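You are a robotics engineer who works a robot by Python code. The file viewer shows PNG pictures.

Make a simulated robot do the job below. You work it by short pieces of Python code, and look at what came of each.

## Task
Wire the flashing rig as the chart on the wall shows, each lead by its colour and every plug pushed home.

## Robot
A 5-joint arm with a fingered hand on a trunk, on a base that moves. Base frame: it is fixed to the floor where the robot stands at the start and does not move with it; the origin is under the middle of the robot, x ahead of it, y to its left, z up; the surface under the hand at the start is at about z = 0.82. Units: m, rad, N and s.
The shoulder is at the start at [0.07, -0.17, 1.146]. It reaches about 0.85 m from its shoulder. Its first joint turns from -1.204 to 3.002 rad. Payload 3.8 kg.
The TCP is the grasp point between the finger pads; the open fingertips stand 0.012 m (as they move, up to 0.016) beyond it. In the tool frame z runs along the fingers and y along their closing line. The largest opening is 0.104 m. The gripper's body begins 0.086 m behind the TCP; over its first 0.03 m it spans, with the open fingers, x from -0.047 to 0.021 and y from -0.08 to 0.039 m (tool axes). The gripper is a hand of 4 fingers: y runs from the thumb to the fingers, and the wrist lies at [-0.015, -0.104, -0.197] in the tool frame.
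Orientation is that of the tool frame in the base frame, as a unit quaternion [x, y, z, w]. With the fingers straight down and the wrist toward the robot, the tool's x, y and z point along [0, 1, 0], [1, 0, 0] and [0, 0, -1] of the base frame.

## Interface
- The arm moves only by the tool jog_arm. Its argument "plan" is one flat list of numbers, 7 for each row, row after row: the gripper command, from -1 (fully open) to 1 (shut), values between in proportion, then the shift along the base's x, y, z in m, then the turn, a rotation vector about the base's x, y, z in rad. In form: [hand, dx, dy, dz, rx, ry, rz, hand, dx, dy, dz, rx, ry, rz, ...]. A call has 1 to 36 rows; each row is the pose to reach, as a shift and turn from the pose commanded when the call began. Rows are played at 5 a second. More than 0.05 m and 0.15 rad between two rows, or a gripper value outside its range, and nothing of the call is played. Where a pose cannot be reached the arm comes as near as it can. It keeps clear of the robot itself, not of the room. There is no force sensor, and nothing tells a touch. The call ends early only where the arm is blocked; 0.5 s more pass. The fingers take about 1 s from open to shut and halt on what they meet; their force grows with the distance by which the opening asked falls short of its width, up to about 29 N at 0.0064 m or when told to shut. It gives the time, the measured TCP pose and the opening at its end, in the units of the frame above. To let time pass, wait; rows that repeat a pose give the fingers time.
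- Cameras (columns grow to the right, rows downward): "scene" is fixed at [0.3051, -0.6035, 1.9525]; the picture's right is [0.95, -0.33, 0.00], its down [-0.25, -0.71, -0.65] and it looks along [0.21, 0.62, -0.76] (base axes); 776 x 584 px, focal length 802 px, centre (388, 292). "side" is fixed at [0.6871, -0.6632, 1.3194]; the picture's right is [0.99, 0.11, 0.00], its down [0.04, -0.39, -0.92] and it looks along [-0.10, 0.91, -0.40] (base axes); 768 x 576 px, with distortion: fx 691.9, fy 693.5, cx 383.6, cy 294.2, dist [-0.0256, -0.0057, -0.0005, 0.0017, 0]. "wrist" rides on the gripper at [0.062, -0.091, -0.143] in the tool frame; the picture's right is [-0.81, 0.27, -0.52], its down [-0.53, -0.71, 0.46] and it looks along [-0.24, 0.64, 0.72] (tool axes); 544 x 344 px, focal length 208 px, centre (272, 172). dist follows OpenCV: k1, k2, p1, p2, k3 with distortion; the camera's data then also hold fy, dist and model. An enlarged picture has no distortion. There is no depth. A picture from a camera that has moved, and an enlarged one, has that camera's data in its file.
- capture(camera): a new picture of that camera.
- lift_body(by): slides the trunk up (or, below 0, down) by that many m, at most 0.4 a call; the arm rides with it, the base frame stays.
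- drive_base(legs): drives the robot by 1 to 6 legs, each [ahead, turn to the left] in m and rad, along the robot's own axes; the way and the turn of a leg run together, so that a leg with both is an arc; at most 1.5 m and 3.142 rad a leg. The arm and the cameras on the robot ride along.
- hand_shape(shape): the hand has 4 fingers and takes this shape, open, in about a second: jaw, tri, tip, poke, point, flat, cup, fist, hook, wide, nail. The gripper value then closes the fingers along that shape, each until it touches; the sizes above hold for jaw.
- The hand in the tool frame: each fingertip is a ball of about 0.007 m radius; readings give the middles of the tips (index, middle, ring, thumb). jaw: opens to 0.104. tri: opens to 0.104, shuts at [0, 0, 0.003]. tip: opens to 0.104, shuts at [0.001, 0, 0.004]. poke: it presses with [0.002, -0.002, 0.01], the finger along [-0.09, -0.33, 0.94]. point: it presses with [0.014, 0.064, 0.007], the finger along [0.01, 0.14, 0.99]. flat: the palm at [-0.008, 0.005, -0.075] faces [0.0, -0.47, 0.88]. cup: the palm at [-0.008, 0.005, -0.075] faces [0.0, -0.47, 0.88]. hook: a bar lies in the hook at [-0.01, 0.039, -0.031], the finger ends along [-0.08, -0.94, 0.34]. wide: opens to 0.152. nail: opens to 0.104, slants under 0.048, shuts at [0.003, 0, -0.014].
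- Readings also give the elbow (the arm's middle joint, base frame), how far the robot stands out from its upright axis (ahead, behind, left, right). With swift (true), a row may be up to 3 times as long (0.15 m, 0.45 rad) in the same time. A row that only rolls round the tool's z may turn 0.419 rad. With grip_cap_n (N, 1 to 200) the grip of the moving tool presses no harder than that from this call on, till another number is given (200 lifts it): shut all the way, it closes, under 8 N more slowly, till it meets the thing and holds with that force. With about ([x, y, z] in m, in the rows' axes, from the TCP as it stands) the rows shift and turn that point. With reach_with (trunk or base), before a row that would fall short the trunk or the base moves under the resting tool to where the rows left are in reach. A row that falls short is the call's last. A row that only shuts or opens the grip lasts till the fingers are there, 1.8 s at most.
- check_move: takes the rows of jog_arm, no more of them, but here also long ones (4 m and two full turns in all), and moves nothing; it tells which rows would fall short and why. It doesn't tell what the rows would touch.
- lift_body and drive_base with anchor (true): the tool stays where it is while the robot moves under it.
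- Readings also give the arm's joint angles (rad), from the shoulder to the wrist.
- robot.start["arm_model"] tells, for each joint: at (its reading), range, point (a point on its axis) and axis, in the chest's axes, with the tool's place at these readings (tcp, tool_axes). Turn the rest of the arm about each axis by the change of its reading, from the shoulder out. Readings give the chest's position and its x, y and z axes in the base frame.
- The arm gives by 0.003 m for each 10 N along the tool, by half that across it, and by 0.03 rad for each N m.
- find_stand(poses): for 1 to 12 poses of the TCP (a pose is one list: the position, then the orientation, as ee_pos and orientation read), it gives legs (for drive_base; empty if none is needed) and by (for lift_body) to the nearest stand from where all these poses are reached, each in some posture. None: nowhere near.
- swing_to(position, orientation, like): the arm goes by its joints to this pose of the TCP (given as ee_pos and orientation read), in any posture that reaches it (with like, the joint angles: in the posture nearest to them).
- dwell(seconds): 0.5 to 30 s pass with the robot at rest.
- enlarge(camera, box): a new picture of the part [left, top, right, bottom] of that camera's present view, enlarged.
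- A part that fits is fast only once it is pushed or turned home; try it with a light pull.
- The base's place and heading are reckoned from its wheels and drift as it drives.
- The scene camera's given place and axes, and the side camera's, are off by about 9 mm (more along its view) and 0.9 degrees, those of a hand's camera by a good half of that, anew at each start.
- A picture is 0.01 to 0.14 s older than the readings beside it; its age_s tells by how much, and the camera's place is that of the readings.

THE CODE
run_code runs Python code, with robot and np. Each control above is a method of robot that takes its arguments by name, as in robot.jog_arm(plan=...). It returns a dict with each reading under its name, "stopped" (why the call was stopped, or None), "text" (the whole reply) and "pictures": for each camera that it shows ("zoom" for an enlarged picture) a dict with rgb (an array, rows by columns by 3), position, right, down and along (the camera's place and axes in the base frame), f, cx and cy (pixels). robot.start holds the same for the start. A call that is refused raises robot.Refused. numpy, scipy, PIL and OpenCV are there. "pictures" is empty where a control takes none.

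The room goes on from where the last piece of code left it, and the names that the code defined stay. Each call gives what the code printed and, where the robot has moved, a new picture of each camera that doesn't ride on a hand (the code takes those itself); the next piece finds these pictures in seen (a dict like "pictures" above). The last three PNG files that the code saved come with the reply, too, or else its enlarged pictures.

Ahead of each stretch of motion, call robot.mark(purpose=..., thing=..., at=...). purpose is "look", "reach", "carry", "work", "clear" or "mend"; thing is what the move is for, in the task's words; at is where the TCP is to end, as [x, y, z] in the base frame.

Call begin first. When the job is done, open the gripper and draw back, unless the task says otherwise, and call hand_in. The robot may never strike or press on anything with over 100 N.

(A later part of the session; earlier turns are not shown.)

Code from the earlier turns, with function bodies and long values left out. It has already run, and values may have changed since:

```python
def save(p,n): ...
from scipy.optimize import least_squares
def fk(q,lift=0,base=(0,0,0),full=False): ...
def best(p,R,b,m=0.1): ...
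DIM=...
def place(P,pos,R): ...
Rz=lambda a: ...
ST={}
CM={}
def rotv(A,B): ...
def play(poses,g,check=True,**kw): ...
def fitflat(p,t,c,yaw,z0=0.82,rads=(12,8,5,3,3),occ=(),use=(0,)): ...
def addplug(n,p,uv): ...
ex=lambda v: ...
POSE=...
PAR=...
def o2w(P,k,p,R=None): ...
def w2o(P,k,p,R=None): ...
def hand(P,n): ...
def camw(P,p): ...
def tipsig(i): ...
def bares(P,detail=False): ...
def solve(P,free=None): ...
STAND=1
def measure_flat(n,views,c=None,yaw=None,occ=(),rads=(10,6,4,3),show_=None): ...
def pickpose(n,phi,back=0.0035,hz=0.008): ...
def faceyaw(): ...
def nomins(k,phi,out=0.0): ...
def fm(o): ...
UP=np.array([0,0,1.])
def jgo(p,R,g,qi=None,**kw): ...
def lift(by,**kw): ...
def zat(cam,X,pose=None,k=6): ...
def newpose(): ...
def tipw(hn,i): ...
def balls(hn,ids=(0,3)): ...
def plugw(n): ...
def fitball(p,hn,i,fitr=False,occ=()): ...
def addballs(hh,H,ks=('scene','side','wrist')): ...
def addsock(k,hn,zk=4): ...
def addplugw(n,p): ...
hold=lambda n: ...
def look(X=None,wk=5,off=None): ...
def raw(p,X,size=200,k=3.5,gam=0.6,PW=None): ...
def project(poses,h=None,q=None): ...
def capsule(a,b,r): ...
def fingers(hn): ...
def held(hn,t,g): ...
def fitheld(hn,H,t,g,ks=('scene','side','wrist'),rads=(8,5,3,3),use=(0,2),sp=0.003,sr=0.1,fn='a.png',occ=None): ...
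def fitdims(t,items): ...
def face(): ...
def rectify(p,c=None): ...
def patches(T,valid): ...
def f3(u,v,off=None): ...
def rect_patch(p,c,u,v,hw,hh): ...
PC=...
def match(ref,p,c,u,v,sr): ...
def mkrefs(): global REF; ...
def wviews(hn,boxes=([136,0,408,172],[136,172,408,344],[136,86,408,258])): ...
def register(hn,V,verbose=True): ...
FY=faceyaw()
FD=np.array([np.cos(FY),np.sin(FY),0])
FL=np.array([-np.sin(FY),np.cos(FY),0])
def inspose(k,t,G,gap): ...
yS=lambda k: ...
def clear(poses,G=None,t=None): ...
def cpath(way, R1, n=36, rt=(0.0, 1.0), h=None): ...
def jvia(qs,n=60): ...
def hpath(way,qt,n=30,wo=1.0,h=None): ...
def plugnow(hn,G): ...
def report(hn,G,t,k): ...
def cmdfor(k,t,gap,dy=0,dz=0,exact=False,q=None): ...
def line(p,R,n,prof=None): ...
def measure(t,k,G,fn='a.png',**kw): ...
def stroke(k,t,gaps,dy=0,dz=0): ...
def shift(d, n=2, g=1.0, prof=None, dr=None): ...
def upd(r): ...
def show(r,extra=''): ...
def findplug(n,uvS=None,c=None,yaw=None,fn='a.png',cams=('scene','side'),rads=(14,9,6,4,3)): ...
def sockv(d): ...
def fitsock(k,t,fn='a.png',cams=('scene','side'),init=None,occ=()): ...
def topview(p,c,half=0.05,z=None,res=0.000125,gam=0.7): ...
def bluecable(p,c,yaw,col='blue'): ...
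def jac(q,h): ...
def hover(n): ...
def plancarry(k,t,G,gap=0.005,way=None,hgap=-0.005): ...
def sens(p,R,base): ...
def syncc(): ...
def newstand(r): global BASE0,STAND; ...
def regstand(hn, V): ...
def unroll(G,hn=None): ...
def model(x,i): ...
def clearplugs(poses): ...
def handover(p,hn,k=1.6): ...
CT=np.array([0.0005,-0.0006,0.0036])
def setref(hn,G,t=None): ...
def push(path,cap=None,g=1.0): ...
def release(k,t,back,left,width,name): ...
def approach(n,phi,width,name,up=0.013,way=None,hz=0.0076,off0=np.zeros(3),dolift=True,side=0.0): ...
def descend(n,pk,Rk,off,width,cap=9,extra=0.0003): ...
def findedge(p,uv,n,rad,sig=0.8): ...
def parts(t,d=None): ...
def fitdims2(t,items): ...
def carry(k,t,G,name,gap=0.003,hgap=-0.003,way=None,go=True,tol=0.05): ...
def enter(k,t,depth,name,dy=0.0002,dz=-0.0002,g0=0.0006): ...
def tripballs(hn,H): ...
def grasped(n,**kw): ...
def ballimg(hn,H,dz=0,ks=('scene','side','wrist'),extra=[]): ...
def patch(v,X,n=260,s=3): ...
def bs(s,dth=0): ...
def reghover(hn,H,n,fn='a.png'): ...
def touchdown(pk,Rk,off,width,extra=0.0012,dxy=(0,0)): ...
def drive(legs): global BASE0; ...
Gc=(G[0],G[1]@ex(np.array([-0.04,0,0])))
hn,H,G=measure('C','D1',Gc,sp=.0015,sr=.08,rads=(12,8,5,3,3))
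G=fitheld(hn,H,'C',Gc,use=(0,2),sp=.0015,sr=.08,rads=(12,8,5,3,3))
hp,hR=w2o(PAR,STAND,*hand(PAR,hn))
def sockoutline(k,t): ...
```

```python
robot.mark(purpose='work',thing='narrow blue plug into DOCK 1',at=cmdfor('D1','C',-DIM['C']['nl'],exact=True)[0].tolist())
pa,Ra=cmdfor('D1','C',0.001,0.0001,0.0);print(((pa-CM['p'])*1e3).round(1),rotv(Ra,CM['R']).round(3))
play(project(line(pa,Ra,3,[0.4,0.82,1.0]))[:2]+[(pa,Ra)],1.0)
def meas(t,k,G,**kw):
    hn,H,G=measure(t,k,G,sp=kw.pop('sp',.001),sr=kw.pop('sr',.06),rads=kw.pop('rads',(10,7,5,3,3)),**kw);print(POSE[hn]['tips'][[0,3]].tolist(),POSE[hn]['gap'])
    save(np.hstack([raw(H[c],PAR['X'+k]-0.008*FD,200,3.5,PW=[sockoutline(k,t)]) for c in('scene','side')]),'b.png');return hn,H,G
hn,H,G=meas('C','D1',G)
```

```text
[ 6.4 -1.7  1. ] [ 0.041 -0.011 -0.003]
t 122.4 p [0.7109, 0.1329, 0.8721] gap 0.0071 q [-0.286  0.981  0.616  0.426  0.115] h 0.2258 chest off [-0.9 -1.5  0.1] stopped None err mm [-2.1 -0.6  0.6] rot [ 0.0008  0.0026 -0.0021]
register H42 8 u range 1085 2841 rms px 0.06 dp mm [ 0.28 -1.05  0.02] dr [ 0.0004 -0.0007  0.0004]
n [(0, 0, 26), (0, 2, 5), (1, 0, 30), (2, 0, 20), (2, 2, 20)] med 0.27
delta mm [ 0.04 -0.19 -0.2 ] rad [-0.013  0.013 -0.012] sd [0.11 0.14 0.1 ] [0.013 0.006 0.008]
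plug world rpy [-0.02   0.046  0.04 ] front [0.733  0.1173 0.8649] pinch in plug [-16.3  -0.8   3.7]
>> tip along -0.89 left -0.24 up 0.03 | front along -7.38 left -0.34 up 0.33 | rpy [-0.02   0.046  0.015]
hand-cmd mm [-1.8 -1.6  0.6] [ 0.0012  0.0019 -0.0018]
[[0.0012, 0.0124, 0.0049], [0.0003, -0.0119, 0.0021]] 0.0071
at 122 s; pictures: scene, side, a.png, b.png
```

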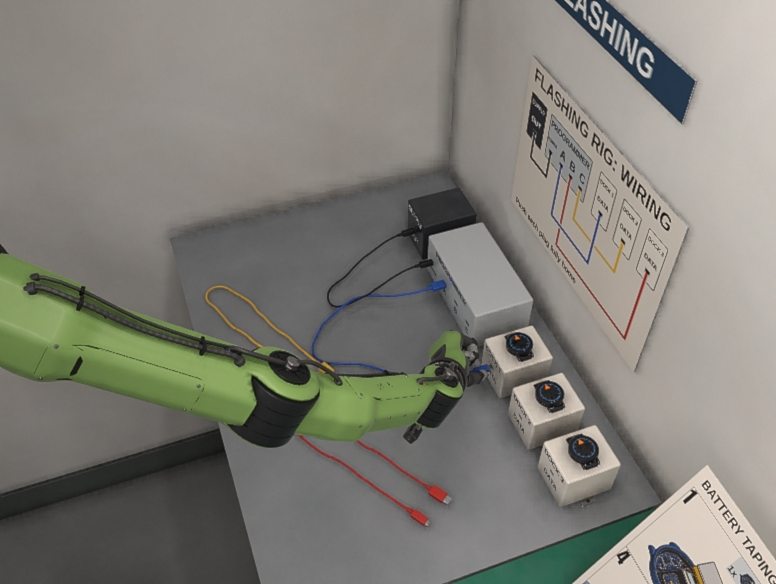

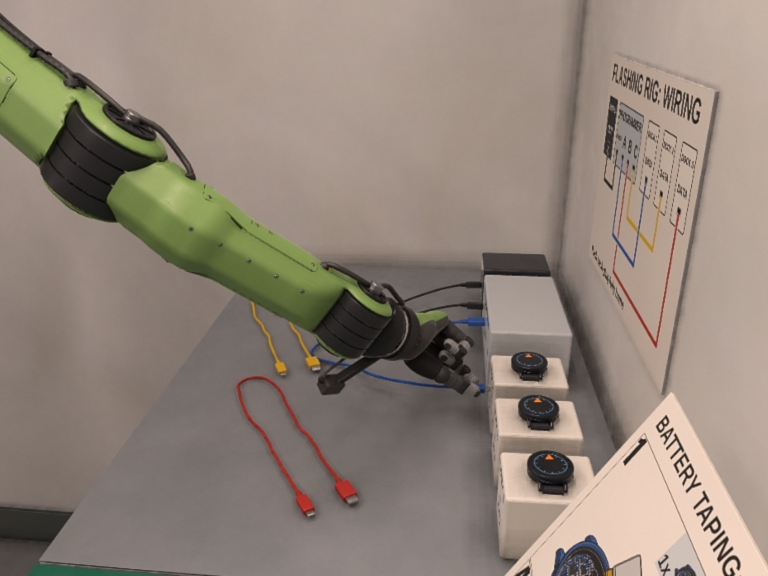

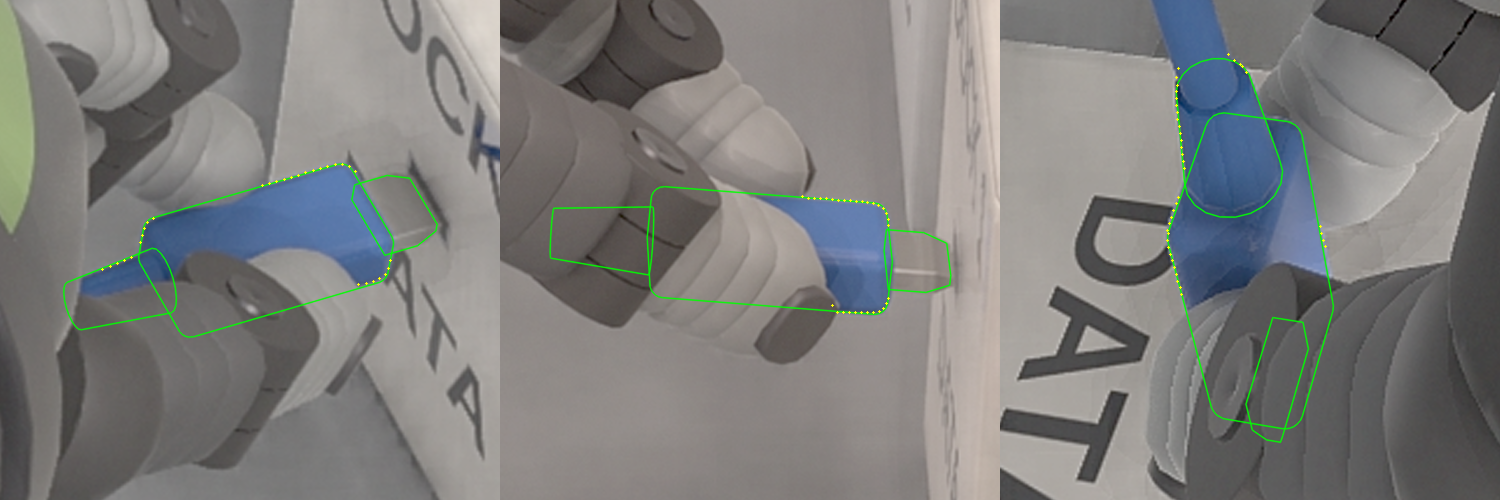

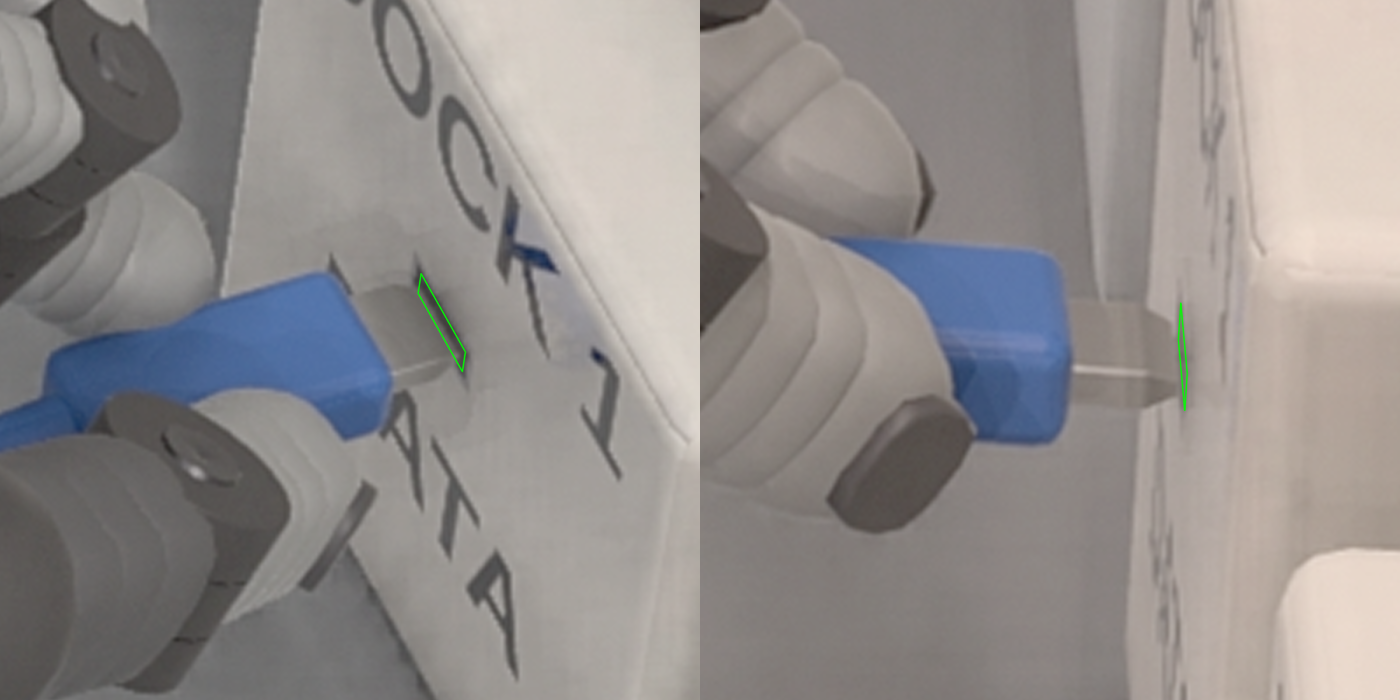

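```python
ps=stroke('D1','C',[-0.0007,-0.0025,-0.004],0.0,-0.0002);play(ps,1.0)
hn,H,G=meas('C','D1',G)
```

```text
orientation residual at end [-0.002  0.015  0.016]
t 123.5 p [0.7171, 0.134, 0.8715] gap 0.0063 q [-0.216  0.953  0.529  0.48   0.054] h 0.2281 chest off [ 0.1 -0.7  0.1] stopped None err mm [-0.5  0.1  1. ] rot [-0.0005  0.0017 -0.003 ]
register H43 9 u range 505 2841 rms px 0.1 dp mm [-0.45 -0.51  0.05] dr [ 0.0005  0.     -0.0011]
n [(0, 0, 20), (0, 2, 3), (1, 0, 20), (2, 0, 19), (2, 2, 28)] med 0.28
delta mm [-4.23 -0.28 -0.33] rad [-0.021 -0.    -0.055] sd [0.11 0.17 0.12] [0.014 0.006 0.009]
plug world rpy [-0.024  0.014 -0.017] front [0.7345 0.1178 0.8647] pinch in plug [-12.   -0.6   4. ]
>> tip along 0.65 left -0.16 up -0.02 | front along -5.84 left 0.12 up 0.08 | rpy [-0.024  0.014 -0.042]
hand-cmd mm [-1.  -0.4  1. ] [ 0.0001  0.0017 -0.0041]
[[0.001, 0.01, 0.004], [0.0008, -0.0091, 0.0015]] 0.0063
at 124 s; pictures: scene, side, a.png, b.png
```

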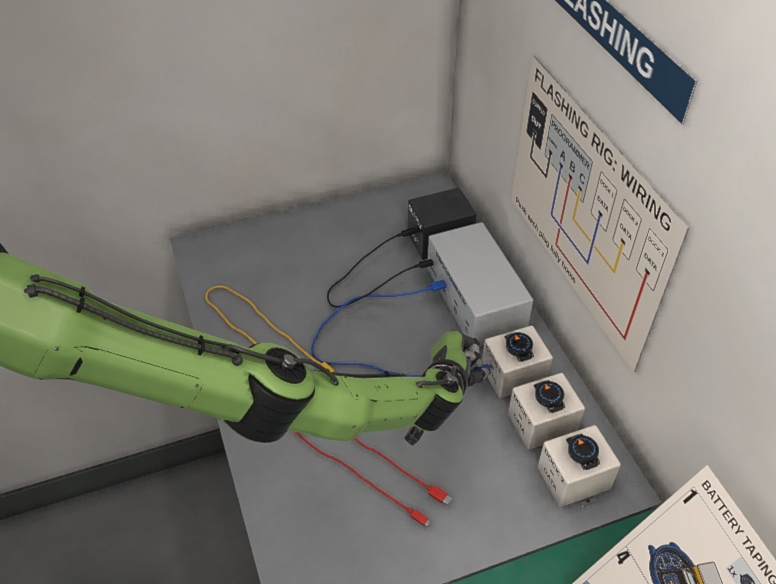

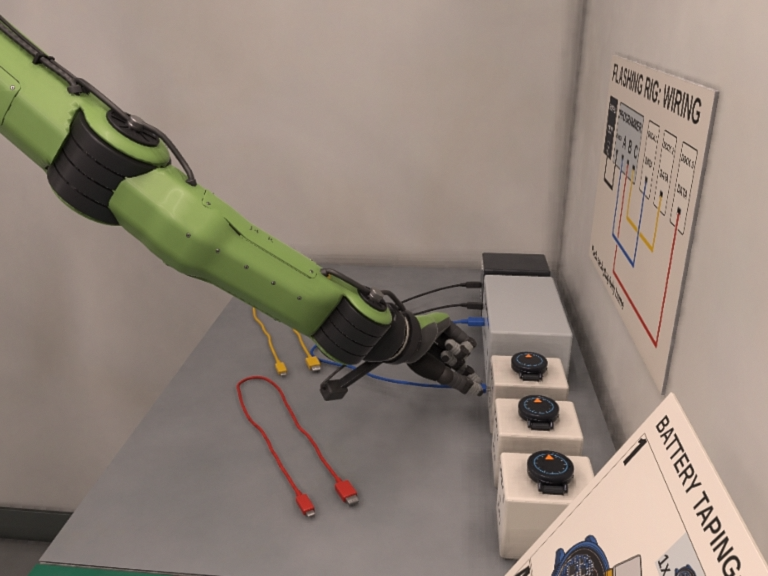

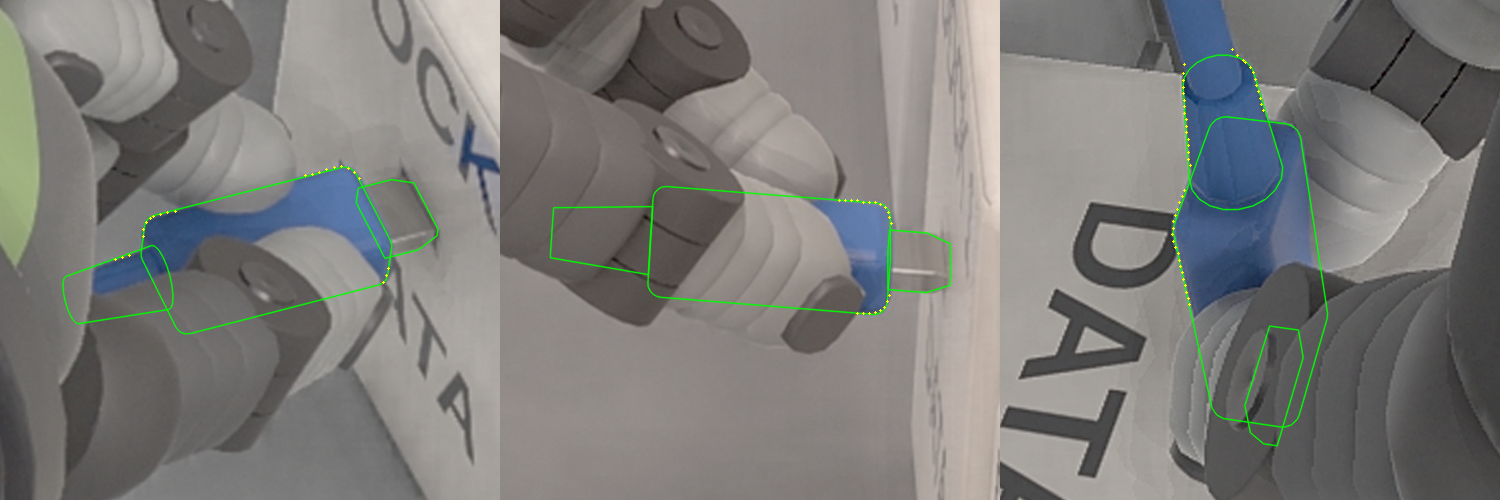

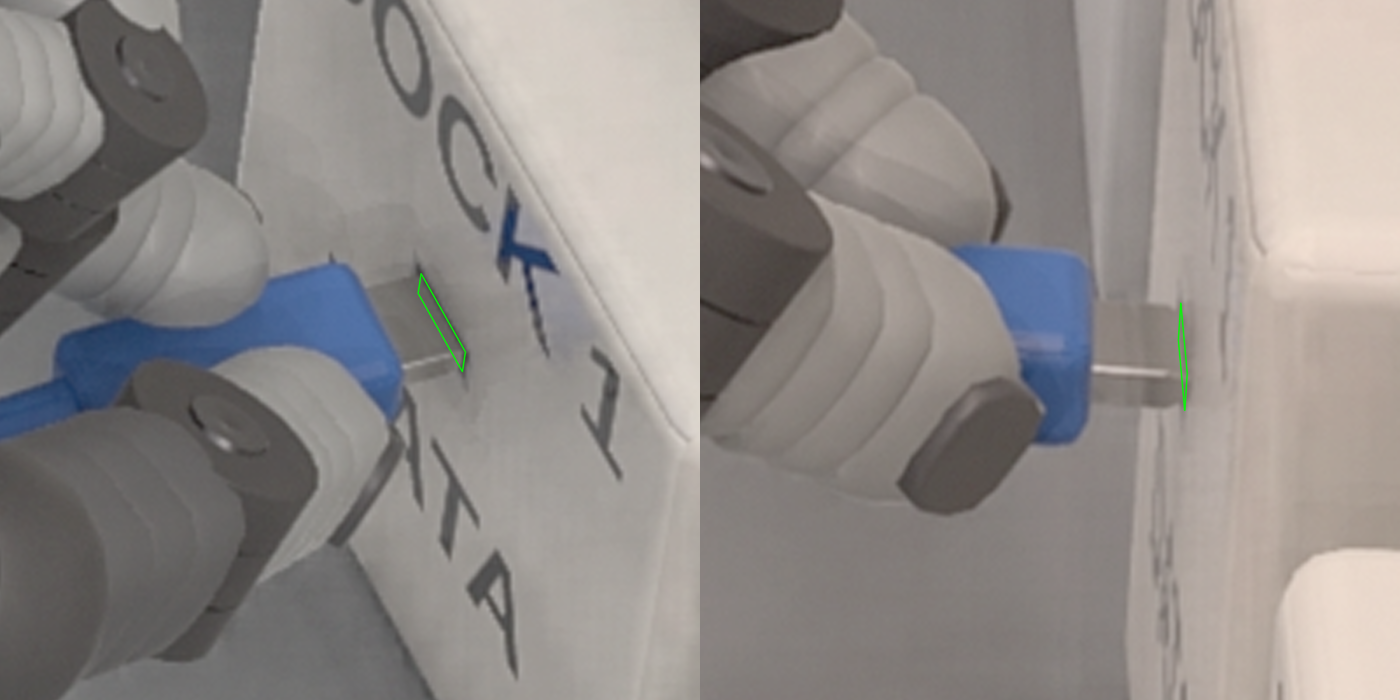

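```python
push([(0,-0.2,0),(1.5,-0.6,-0.1),(3.5,-1.0,-0.3)],cap=16)
hn,H,G=meas('C','D1',G)
```

```text
turn [ 0.001 -0.017 -0.019]
t 124.8 p [0.7176, 0.136, 0.8704] gap 0.0052 q [-0.206  0.956  0.524  0.471  0.051] h 0.224 chest off [-1.9 -1.8  0.3] stopped None err mm [-3.6  3.   0.2] rot [-0.0028  0.0098  0.0057]
register H44 9 u range 1085 2841 rms px 0.06 dp mm [ 1.49 -1.64  0.48] dr [ 0.0014 -0.001  -0.0012]
n [(0, 0, 18), (0, 2, 6), (1, 0, 17), (2, 0, 23), (2, 2, 35)] med 0.34
delta mm [-1.3   1.51 -0.01] rad [-0.001 -0.021 -0.116] sd [0.12 0.21 0.13] [0.014 0.007 0.012]
plug world rpy [-0.025 -0.02  -0.142] front [0.7357 0.1186 0.8644] pinch in plug [-10.5  -2.    4. ]
>> tip along 1.82 left -0.18 up -0.08 | front along -4.59 left 0.90 up -0.21 | rpy [-0.025 -0.02  -0.167]
hand-cmd mm [-2.1  1.3  0.7] [-0.0014  0.0088  0.0045]
[[0.001, 0.01, 0.004], [0.0014, -0.0079, 0.0015]] 0.0052
at 125 s; pictures: scene, side, a.png, b.png
```

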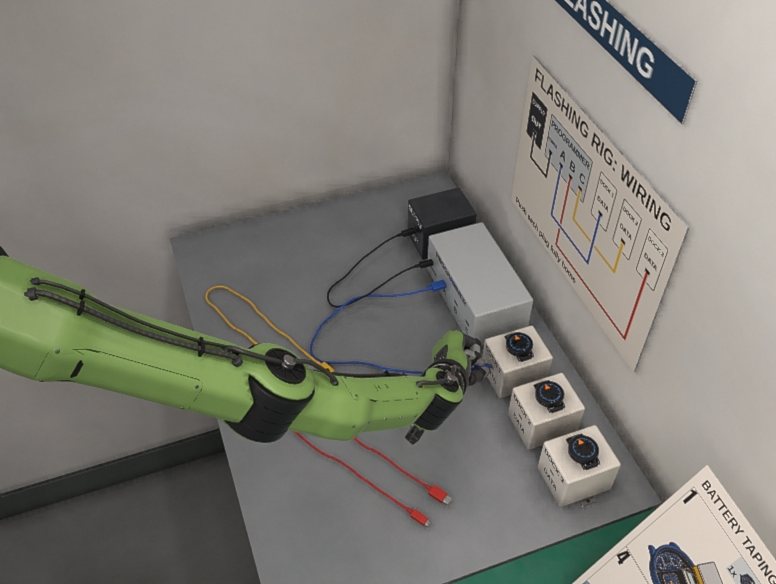

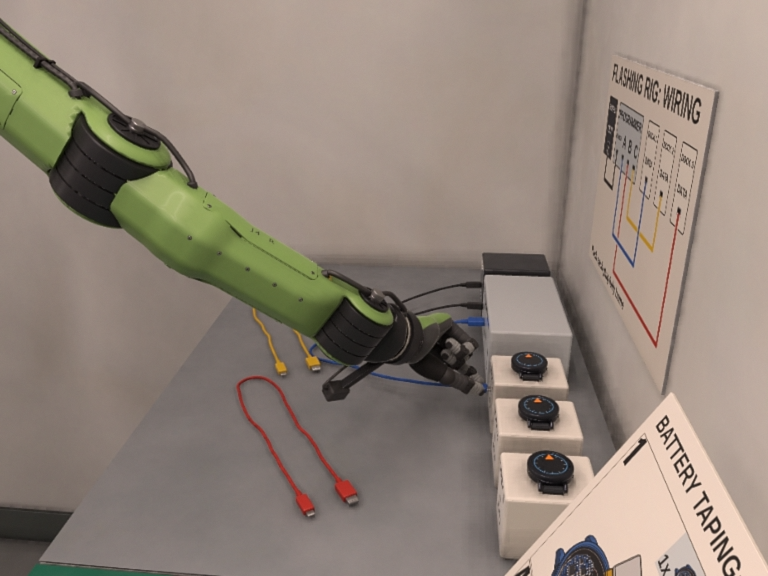

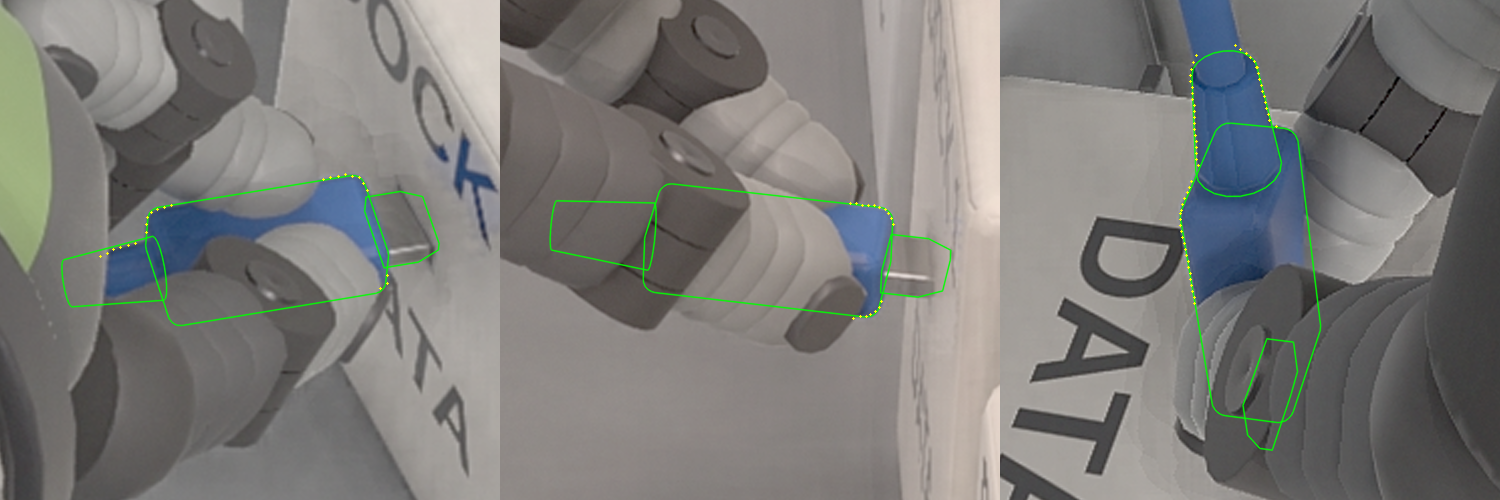

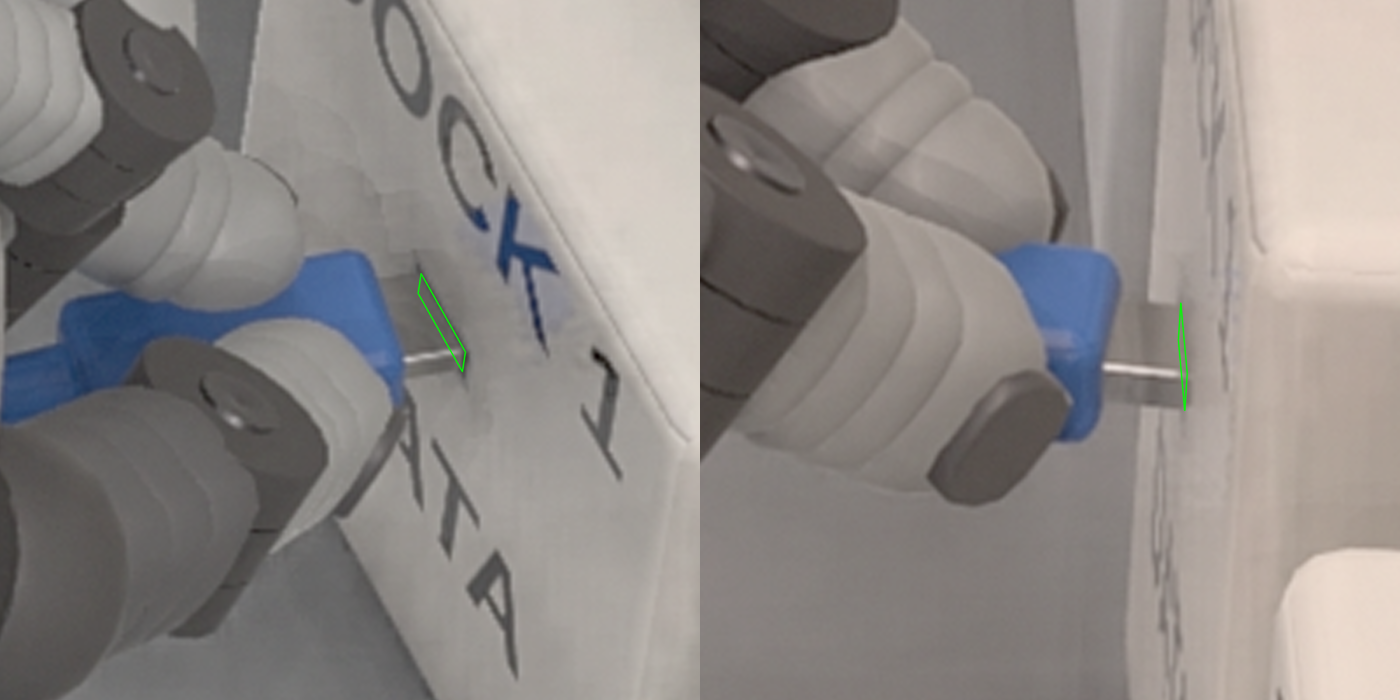

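```python
push([(0.1,-1.2,0),(0.5,-2.3,0),(1.5,-2.8,0)])
hn,H,G=meas('C','D1',(G[0],G[1]@ex(np.array([0,0,0.1]))),sp=.0015,sr=.08)
```

```text
turn [-0.     0.004  0.005]
t 126.0 p [0.7197, 0.1329, 0.8725] gap 0.0048 q [-0.204  0.956  0.51   0.489  0.052] h 0.2257 chest off [-2.1 -1.2  0.3] stopped None err mm [-3.1  2.6  2.3] rot [0.001  0.0073 0.0027]
register H45 9 u range 505 2761 rms px 0.04 dp mm [ 0.14 -1.19 -0.65] dr [ 0.0012 -0.0004  0.0002]
n [(0, 0, 15), (1, 0, 16), (2, 0, 20), (2, 2, 29)] med 0.3
delta mm [-0.62  0.6  -0.38] rad [-0.127  0.018  0.062] sd [0.1  0.22 0.16] [0.015 0.006 0.01 ]
plug world rpy [-0.151  0.009  0.021] front [0.7358 0.1174 0.8647] pinch in plug [-10.2  -2.2   4.1]
>> tip along 1.99 left -0.36 up 0.05 | front along -4.51 left -0.34 up 0.11 | rpy [-0.151  0.009 -0.004]
hand-cmd mm [-3.   1.4  1.6] [0.0022 0.0069 0.0029]
[[0.0025, 0.01, 0.0047], [0.0009, -0.0074, 0.0018]] 0.0048
at 126 s; pictures: scene, side, a.png, b.png
```

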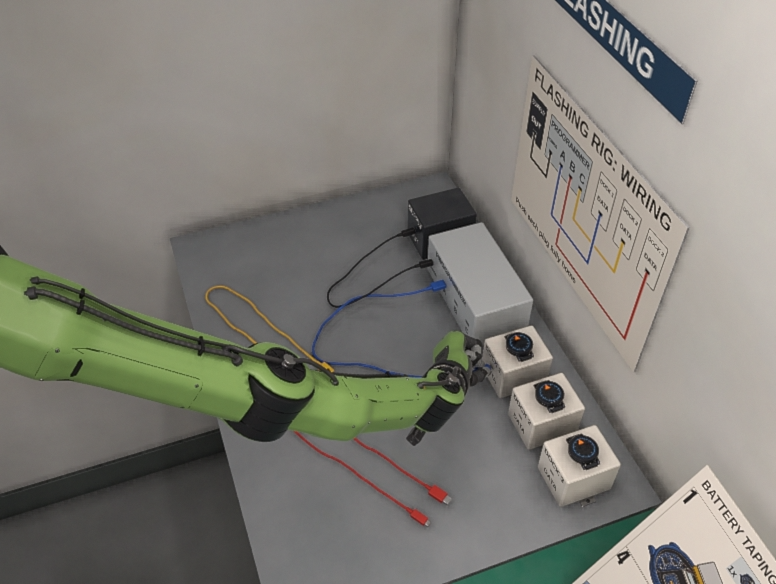

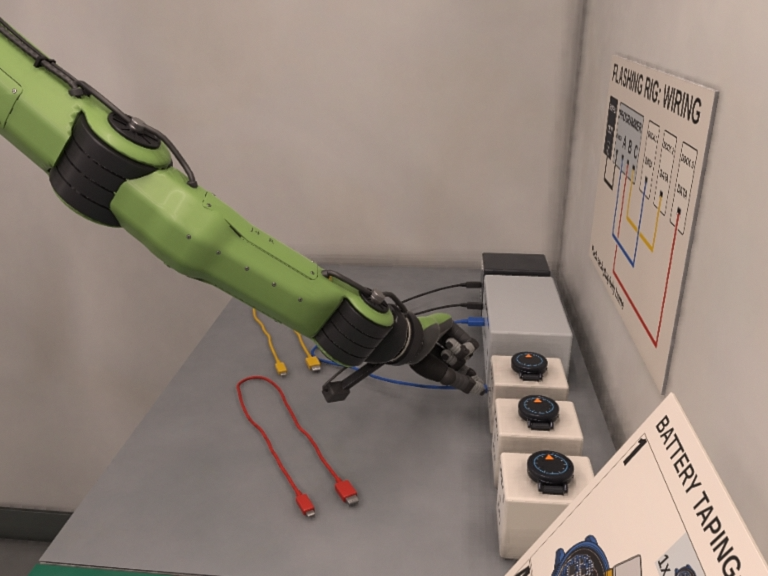

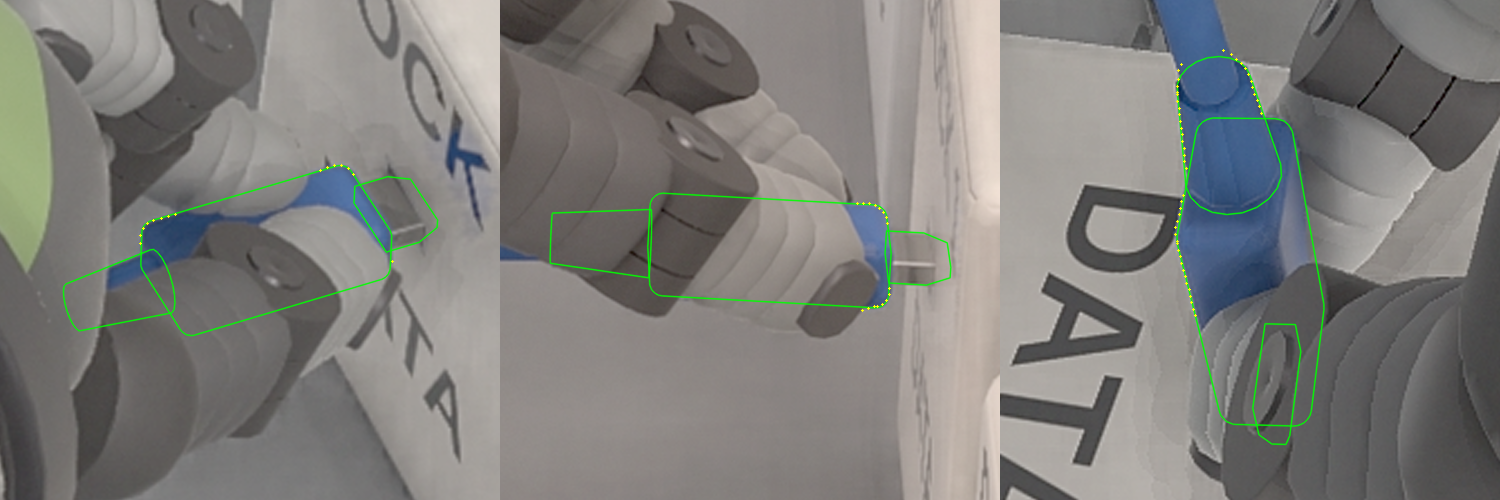

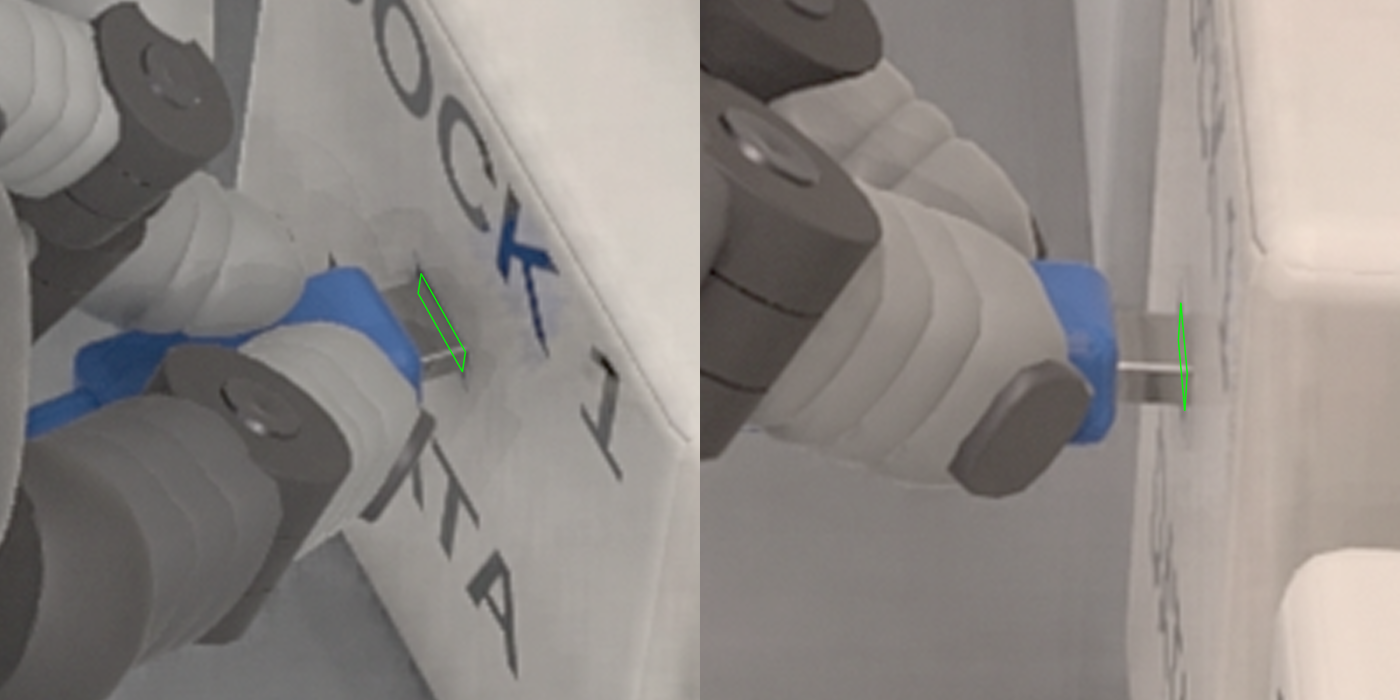

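```python
def push2(path,cap=None,g=1.0,go=True):
    pin=CM['p']+CM['R']@CT;ps=[];q=ST['q'];B=Rz(FY-PAR['st%d'%STAND][2])
    for d in path:
        d=np.r_[d,np.zeros(6-len(d))];R=ex(B@d[3:6])@CM['R'];tgt=pin+sockv(d[:3]*1e-3)
        def f(x):
            a,b=fk(x,ST['h'],ST['base']);return np.r_[a+b@CT-tgt,0.01*np.array([1,0.4,0.8])*(B.T@rotv(b,R))]
        q=least_squares(f,q,xtol=1e-12,ftol=1e-12,gtol=1e-14).x;ps.append(fk(q,ST['h'],ST['base']))
    print('turn',(B.T@rotv(ps[-1][1],CM['R'])).round(3),q.round(2))
    if go: return play(ps,g,**({} if cap is None else dict(grip_cap_n=cap)))
push2([(0.2,0,-0.3,0.05),(1.0,-0.1,-0.7,0.10),(3.0,-0.6,-1.2,0.11)])
hn,H,G=meas('C','D1',G,sp=.0015,sr=.08)
```

```text
turn [ 0.091 -0.027 -0.045] [-0.02  0.9   0.24  0.67 -0.02]
t 127.1 p [0.7204, 0.1311, 0.8704] gap 0.0048 q [-0.033  0.901  0.262  0.654 -0.009] h 0.2274 chest off [-3.4 -1.8  0.1] stopped None err mm [-5.4  1.4  1.4] rot [0.0044 0.0086 0.0047]
register H46 11 u range 1085 2761 rms px 0.04 dp mm [ 0.42 -0.32 -0.72] dr [-0.0006  0.0002 -0.0013]
n [(0, 0, 17), (0, 2, 7), (1, 0, 12), (2, 0, 21), (2, 2, 28)] med 0.25
delta mm [-0.77  0.37 -0.15] rad [ 0.002 -0.095  0.044] sd [0.1  0.22 0.14] [0.016 0.007 0.012]
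plug world rpy [-0.06  -0.106  0.025] front [0.7363 0.1175 0.8639] pinch in plug [-9.2 -2.7  4. ]
>> tip along 2.38 left -0.25 up -0.04 | front along -4.09 left -0.25 up -0.72 | rpy [-0.06  -0.106  0.   ]
hand-cmd mm [-5.   1.   0.7] [0.0038 0.0088 0.0034]
[[0.0036, 0.0095, 0.0051], [0.0009, -0.0074, 0.0018]] 0.0048
at 127 s; pictures: scene, side, a.png, b.png
```

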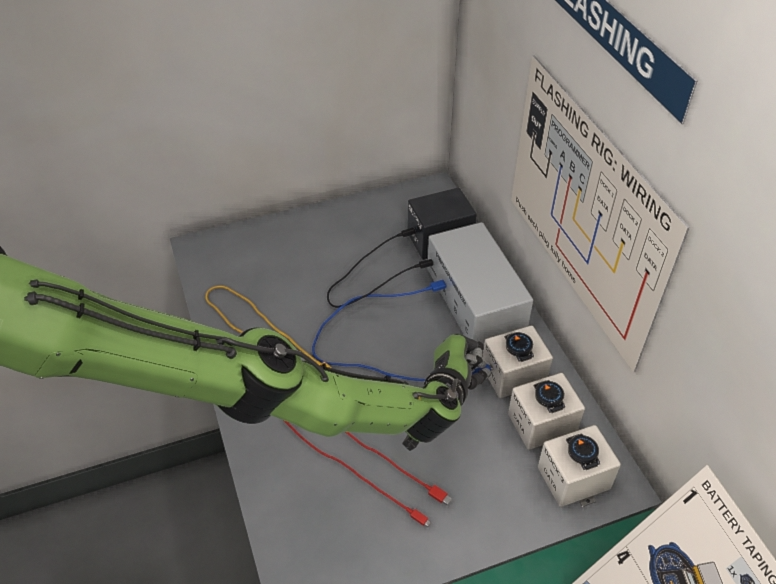

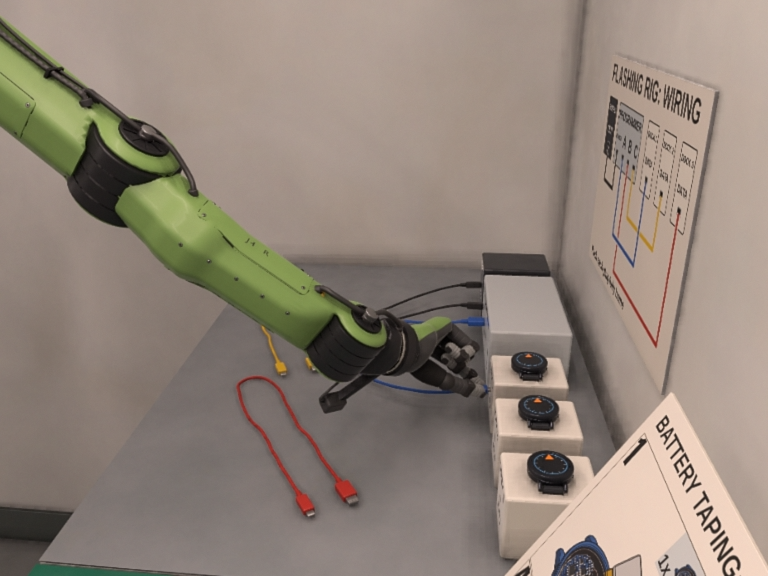

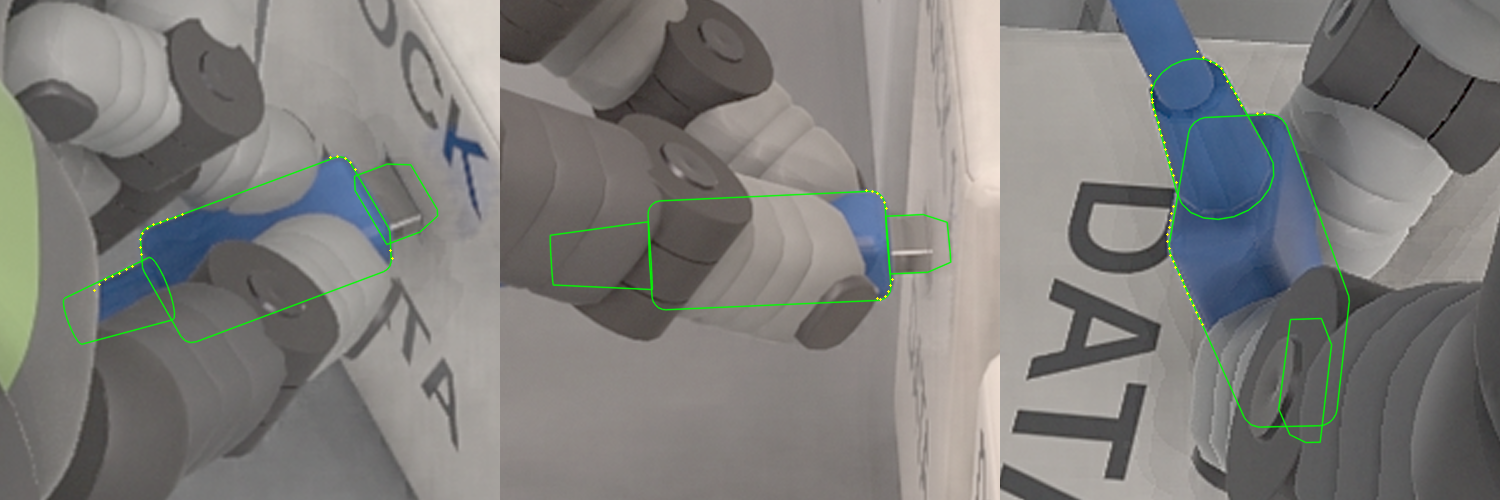

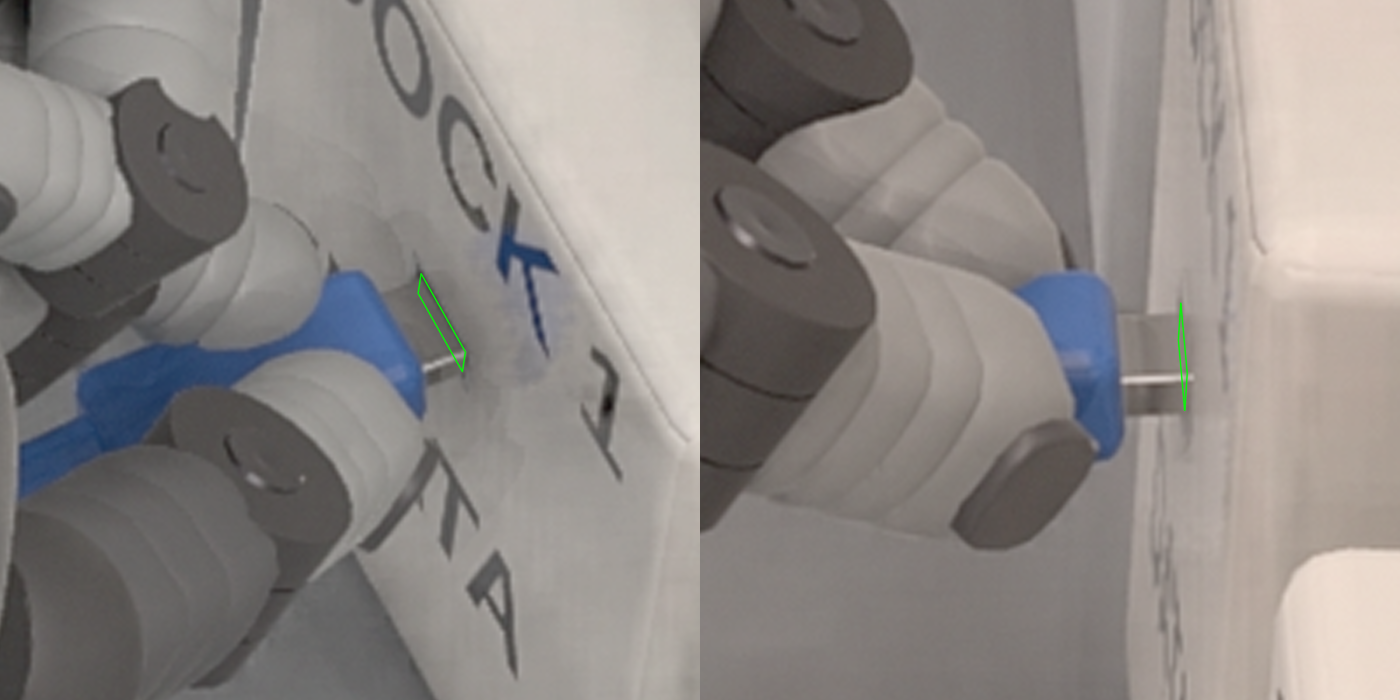

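```python
push2([(1.3,-0.3,0.5,0.01),(2.8,-0.6,0.7,0.02),(4.0,-0.9,0.7,0.025)])
hn,H,G=meas('C','D1',G,sp=.0015,sr=.08)
```

```text
turn [ 0.006  0.002 -0.04 ] [ 0.01  0.9   0.2   0.65 -0.02]
t 128.4 p [0.7248, 0.134, 0.8699] gap 0.0061 q [ 0.003  0.899  0.229  0.644 -0.007] h 0.2243 chest off [-3.9 -1.5  0.2] stopped None err mm [-5.   4.9  0.2] rot [0.008  0.0071 0.0089]
register H47 12 u range 285 2761 rms px 0.04 dp mm [ 0.79 -2.17 -0.44] dr [ 0.0011 -0.     -0.0004]
n [(0, 0, 13), (0, 2, 6), (1, 0, 3), (2, 0, 33), (2, 2, 32)] med 0.27
delta mm [-4.01  1.05 -0.36] rad [ 0.048 -0.069 -0.095] sd [0.21 0.25 0.16] [0.016 0.011 0.015]
plug world rpy [ 0.013 -0.175 -0.105] front [0.7371 0.118  0.8637] pinch in plug [-4.7 -2.9  4. ]
>> tip along 3.10 left -0.57 up 0.25 | front along -3.24 left 0.26 up -0.88 | rpy [ 0.013 -0.175 -0.13 ]
hand-cmd mm [-4.2  2.7 -0.3] [0.009  0.0071 0.0085]
[[0.0036, 0.0095, 0.0051], [0.0033, -0.0066, 0.0014]] 0.0061
at 128 s; pictures: scene, side, a.png, b.png
```

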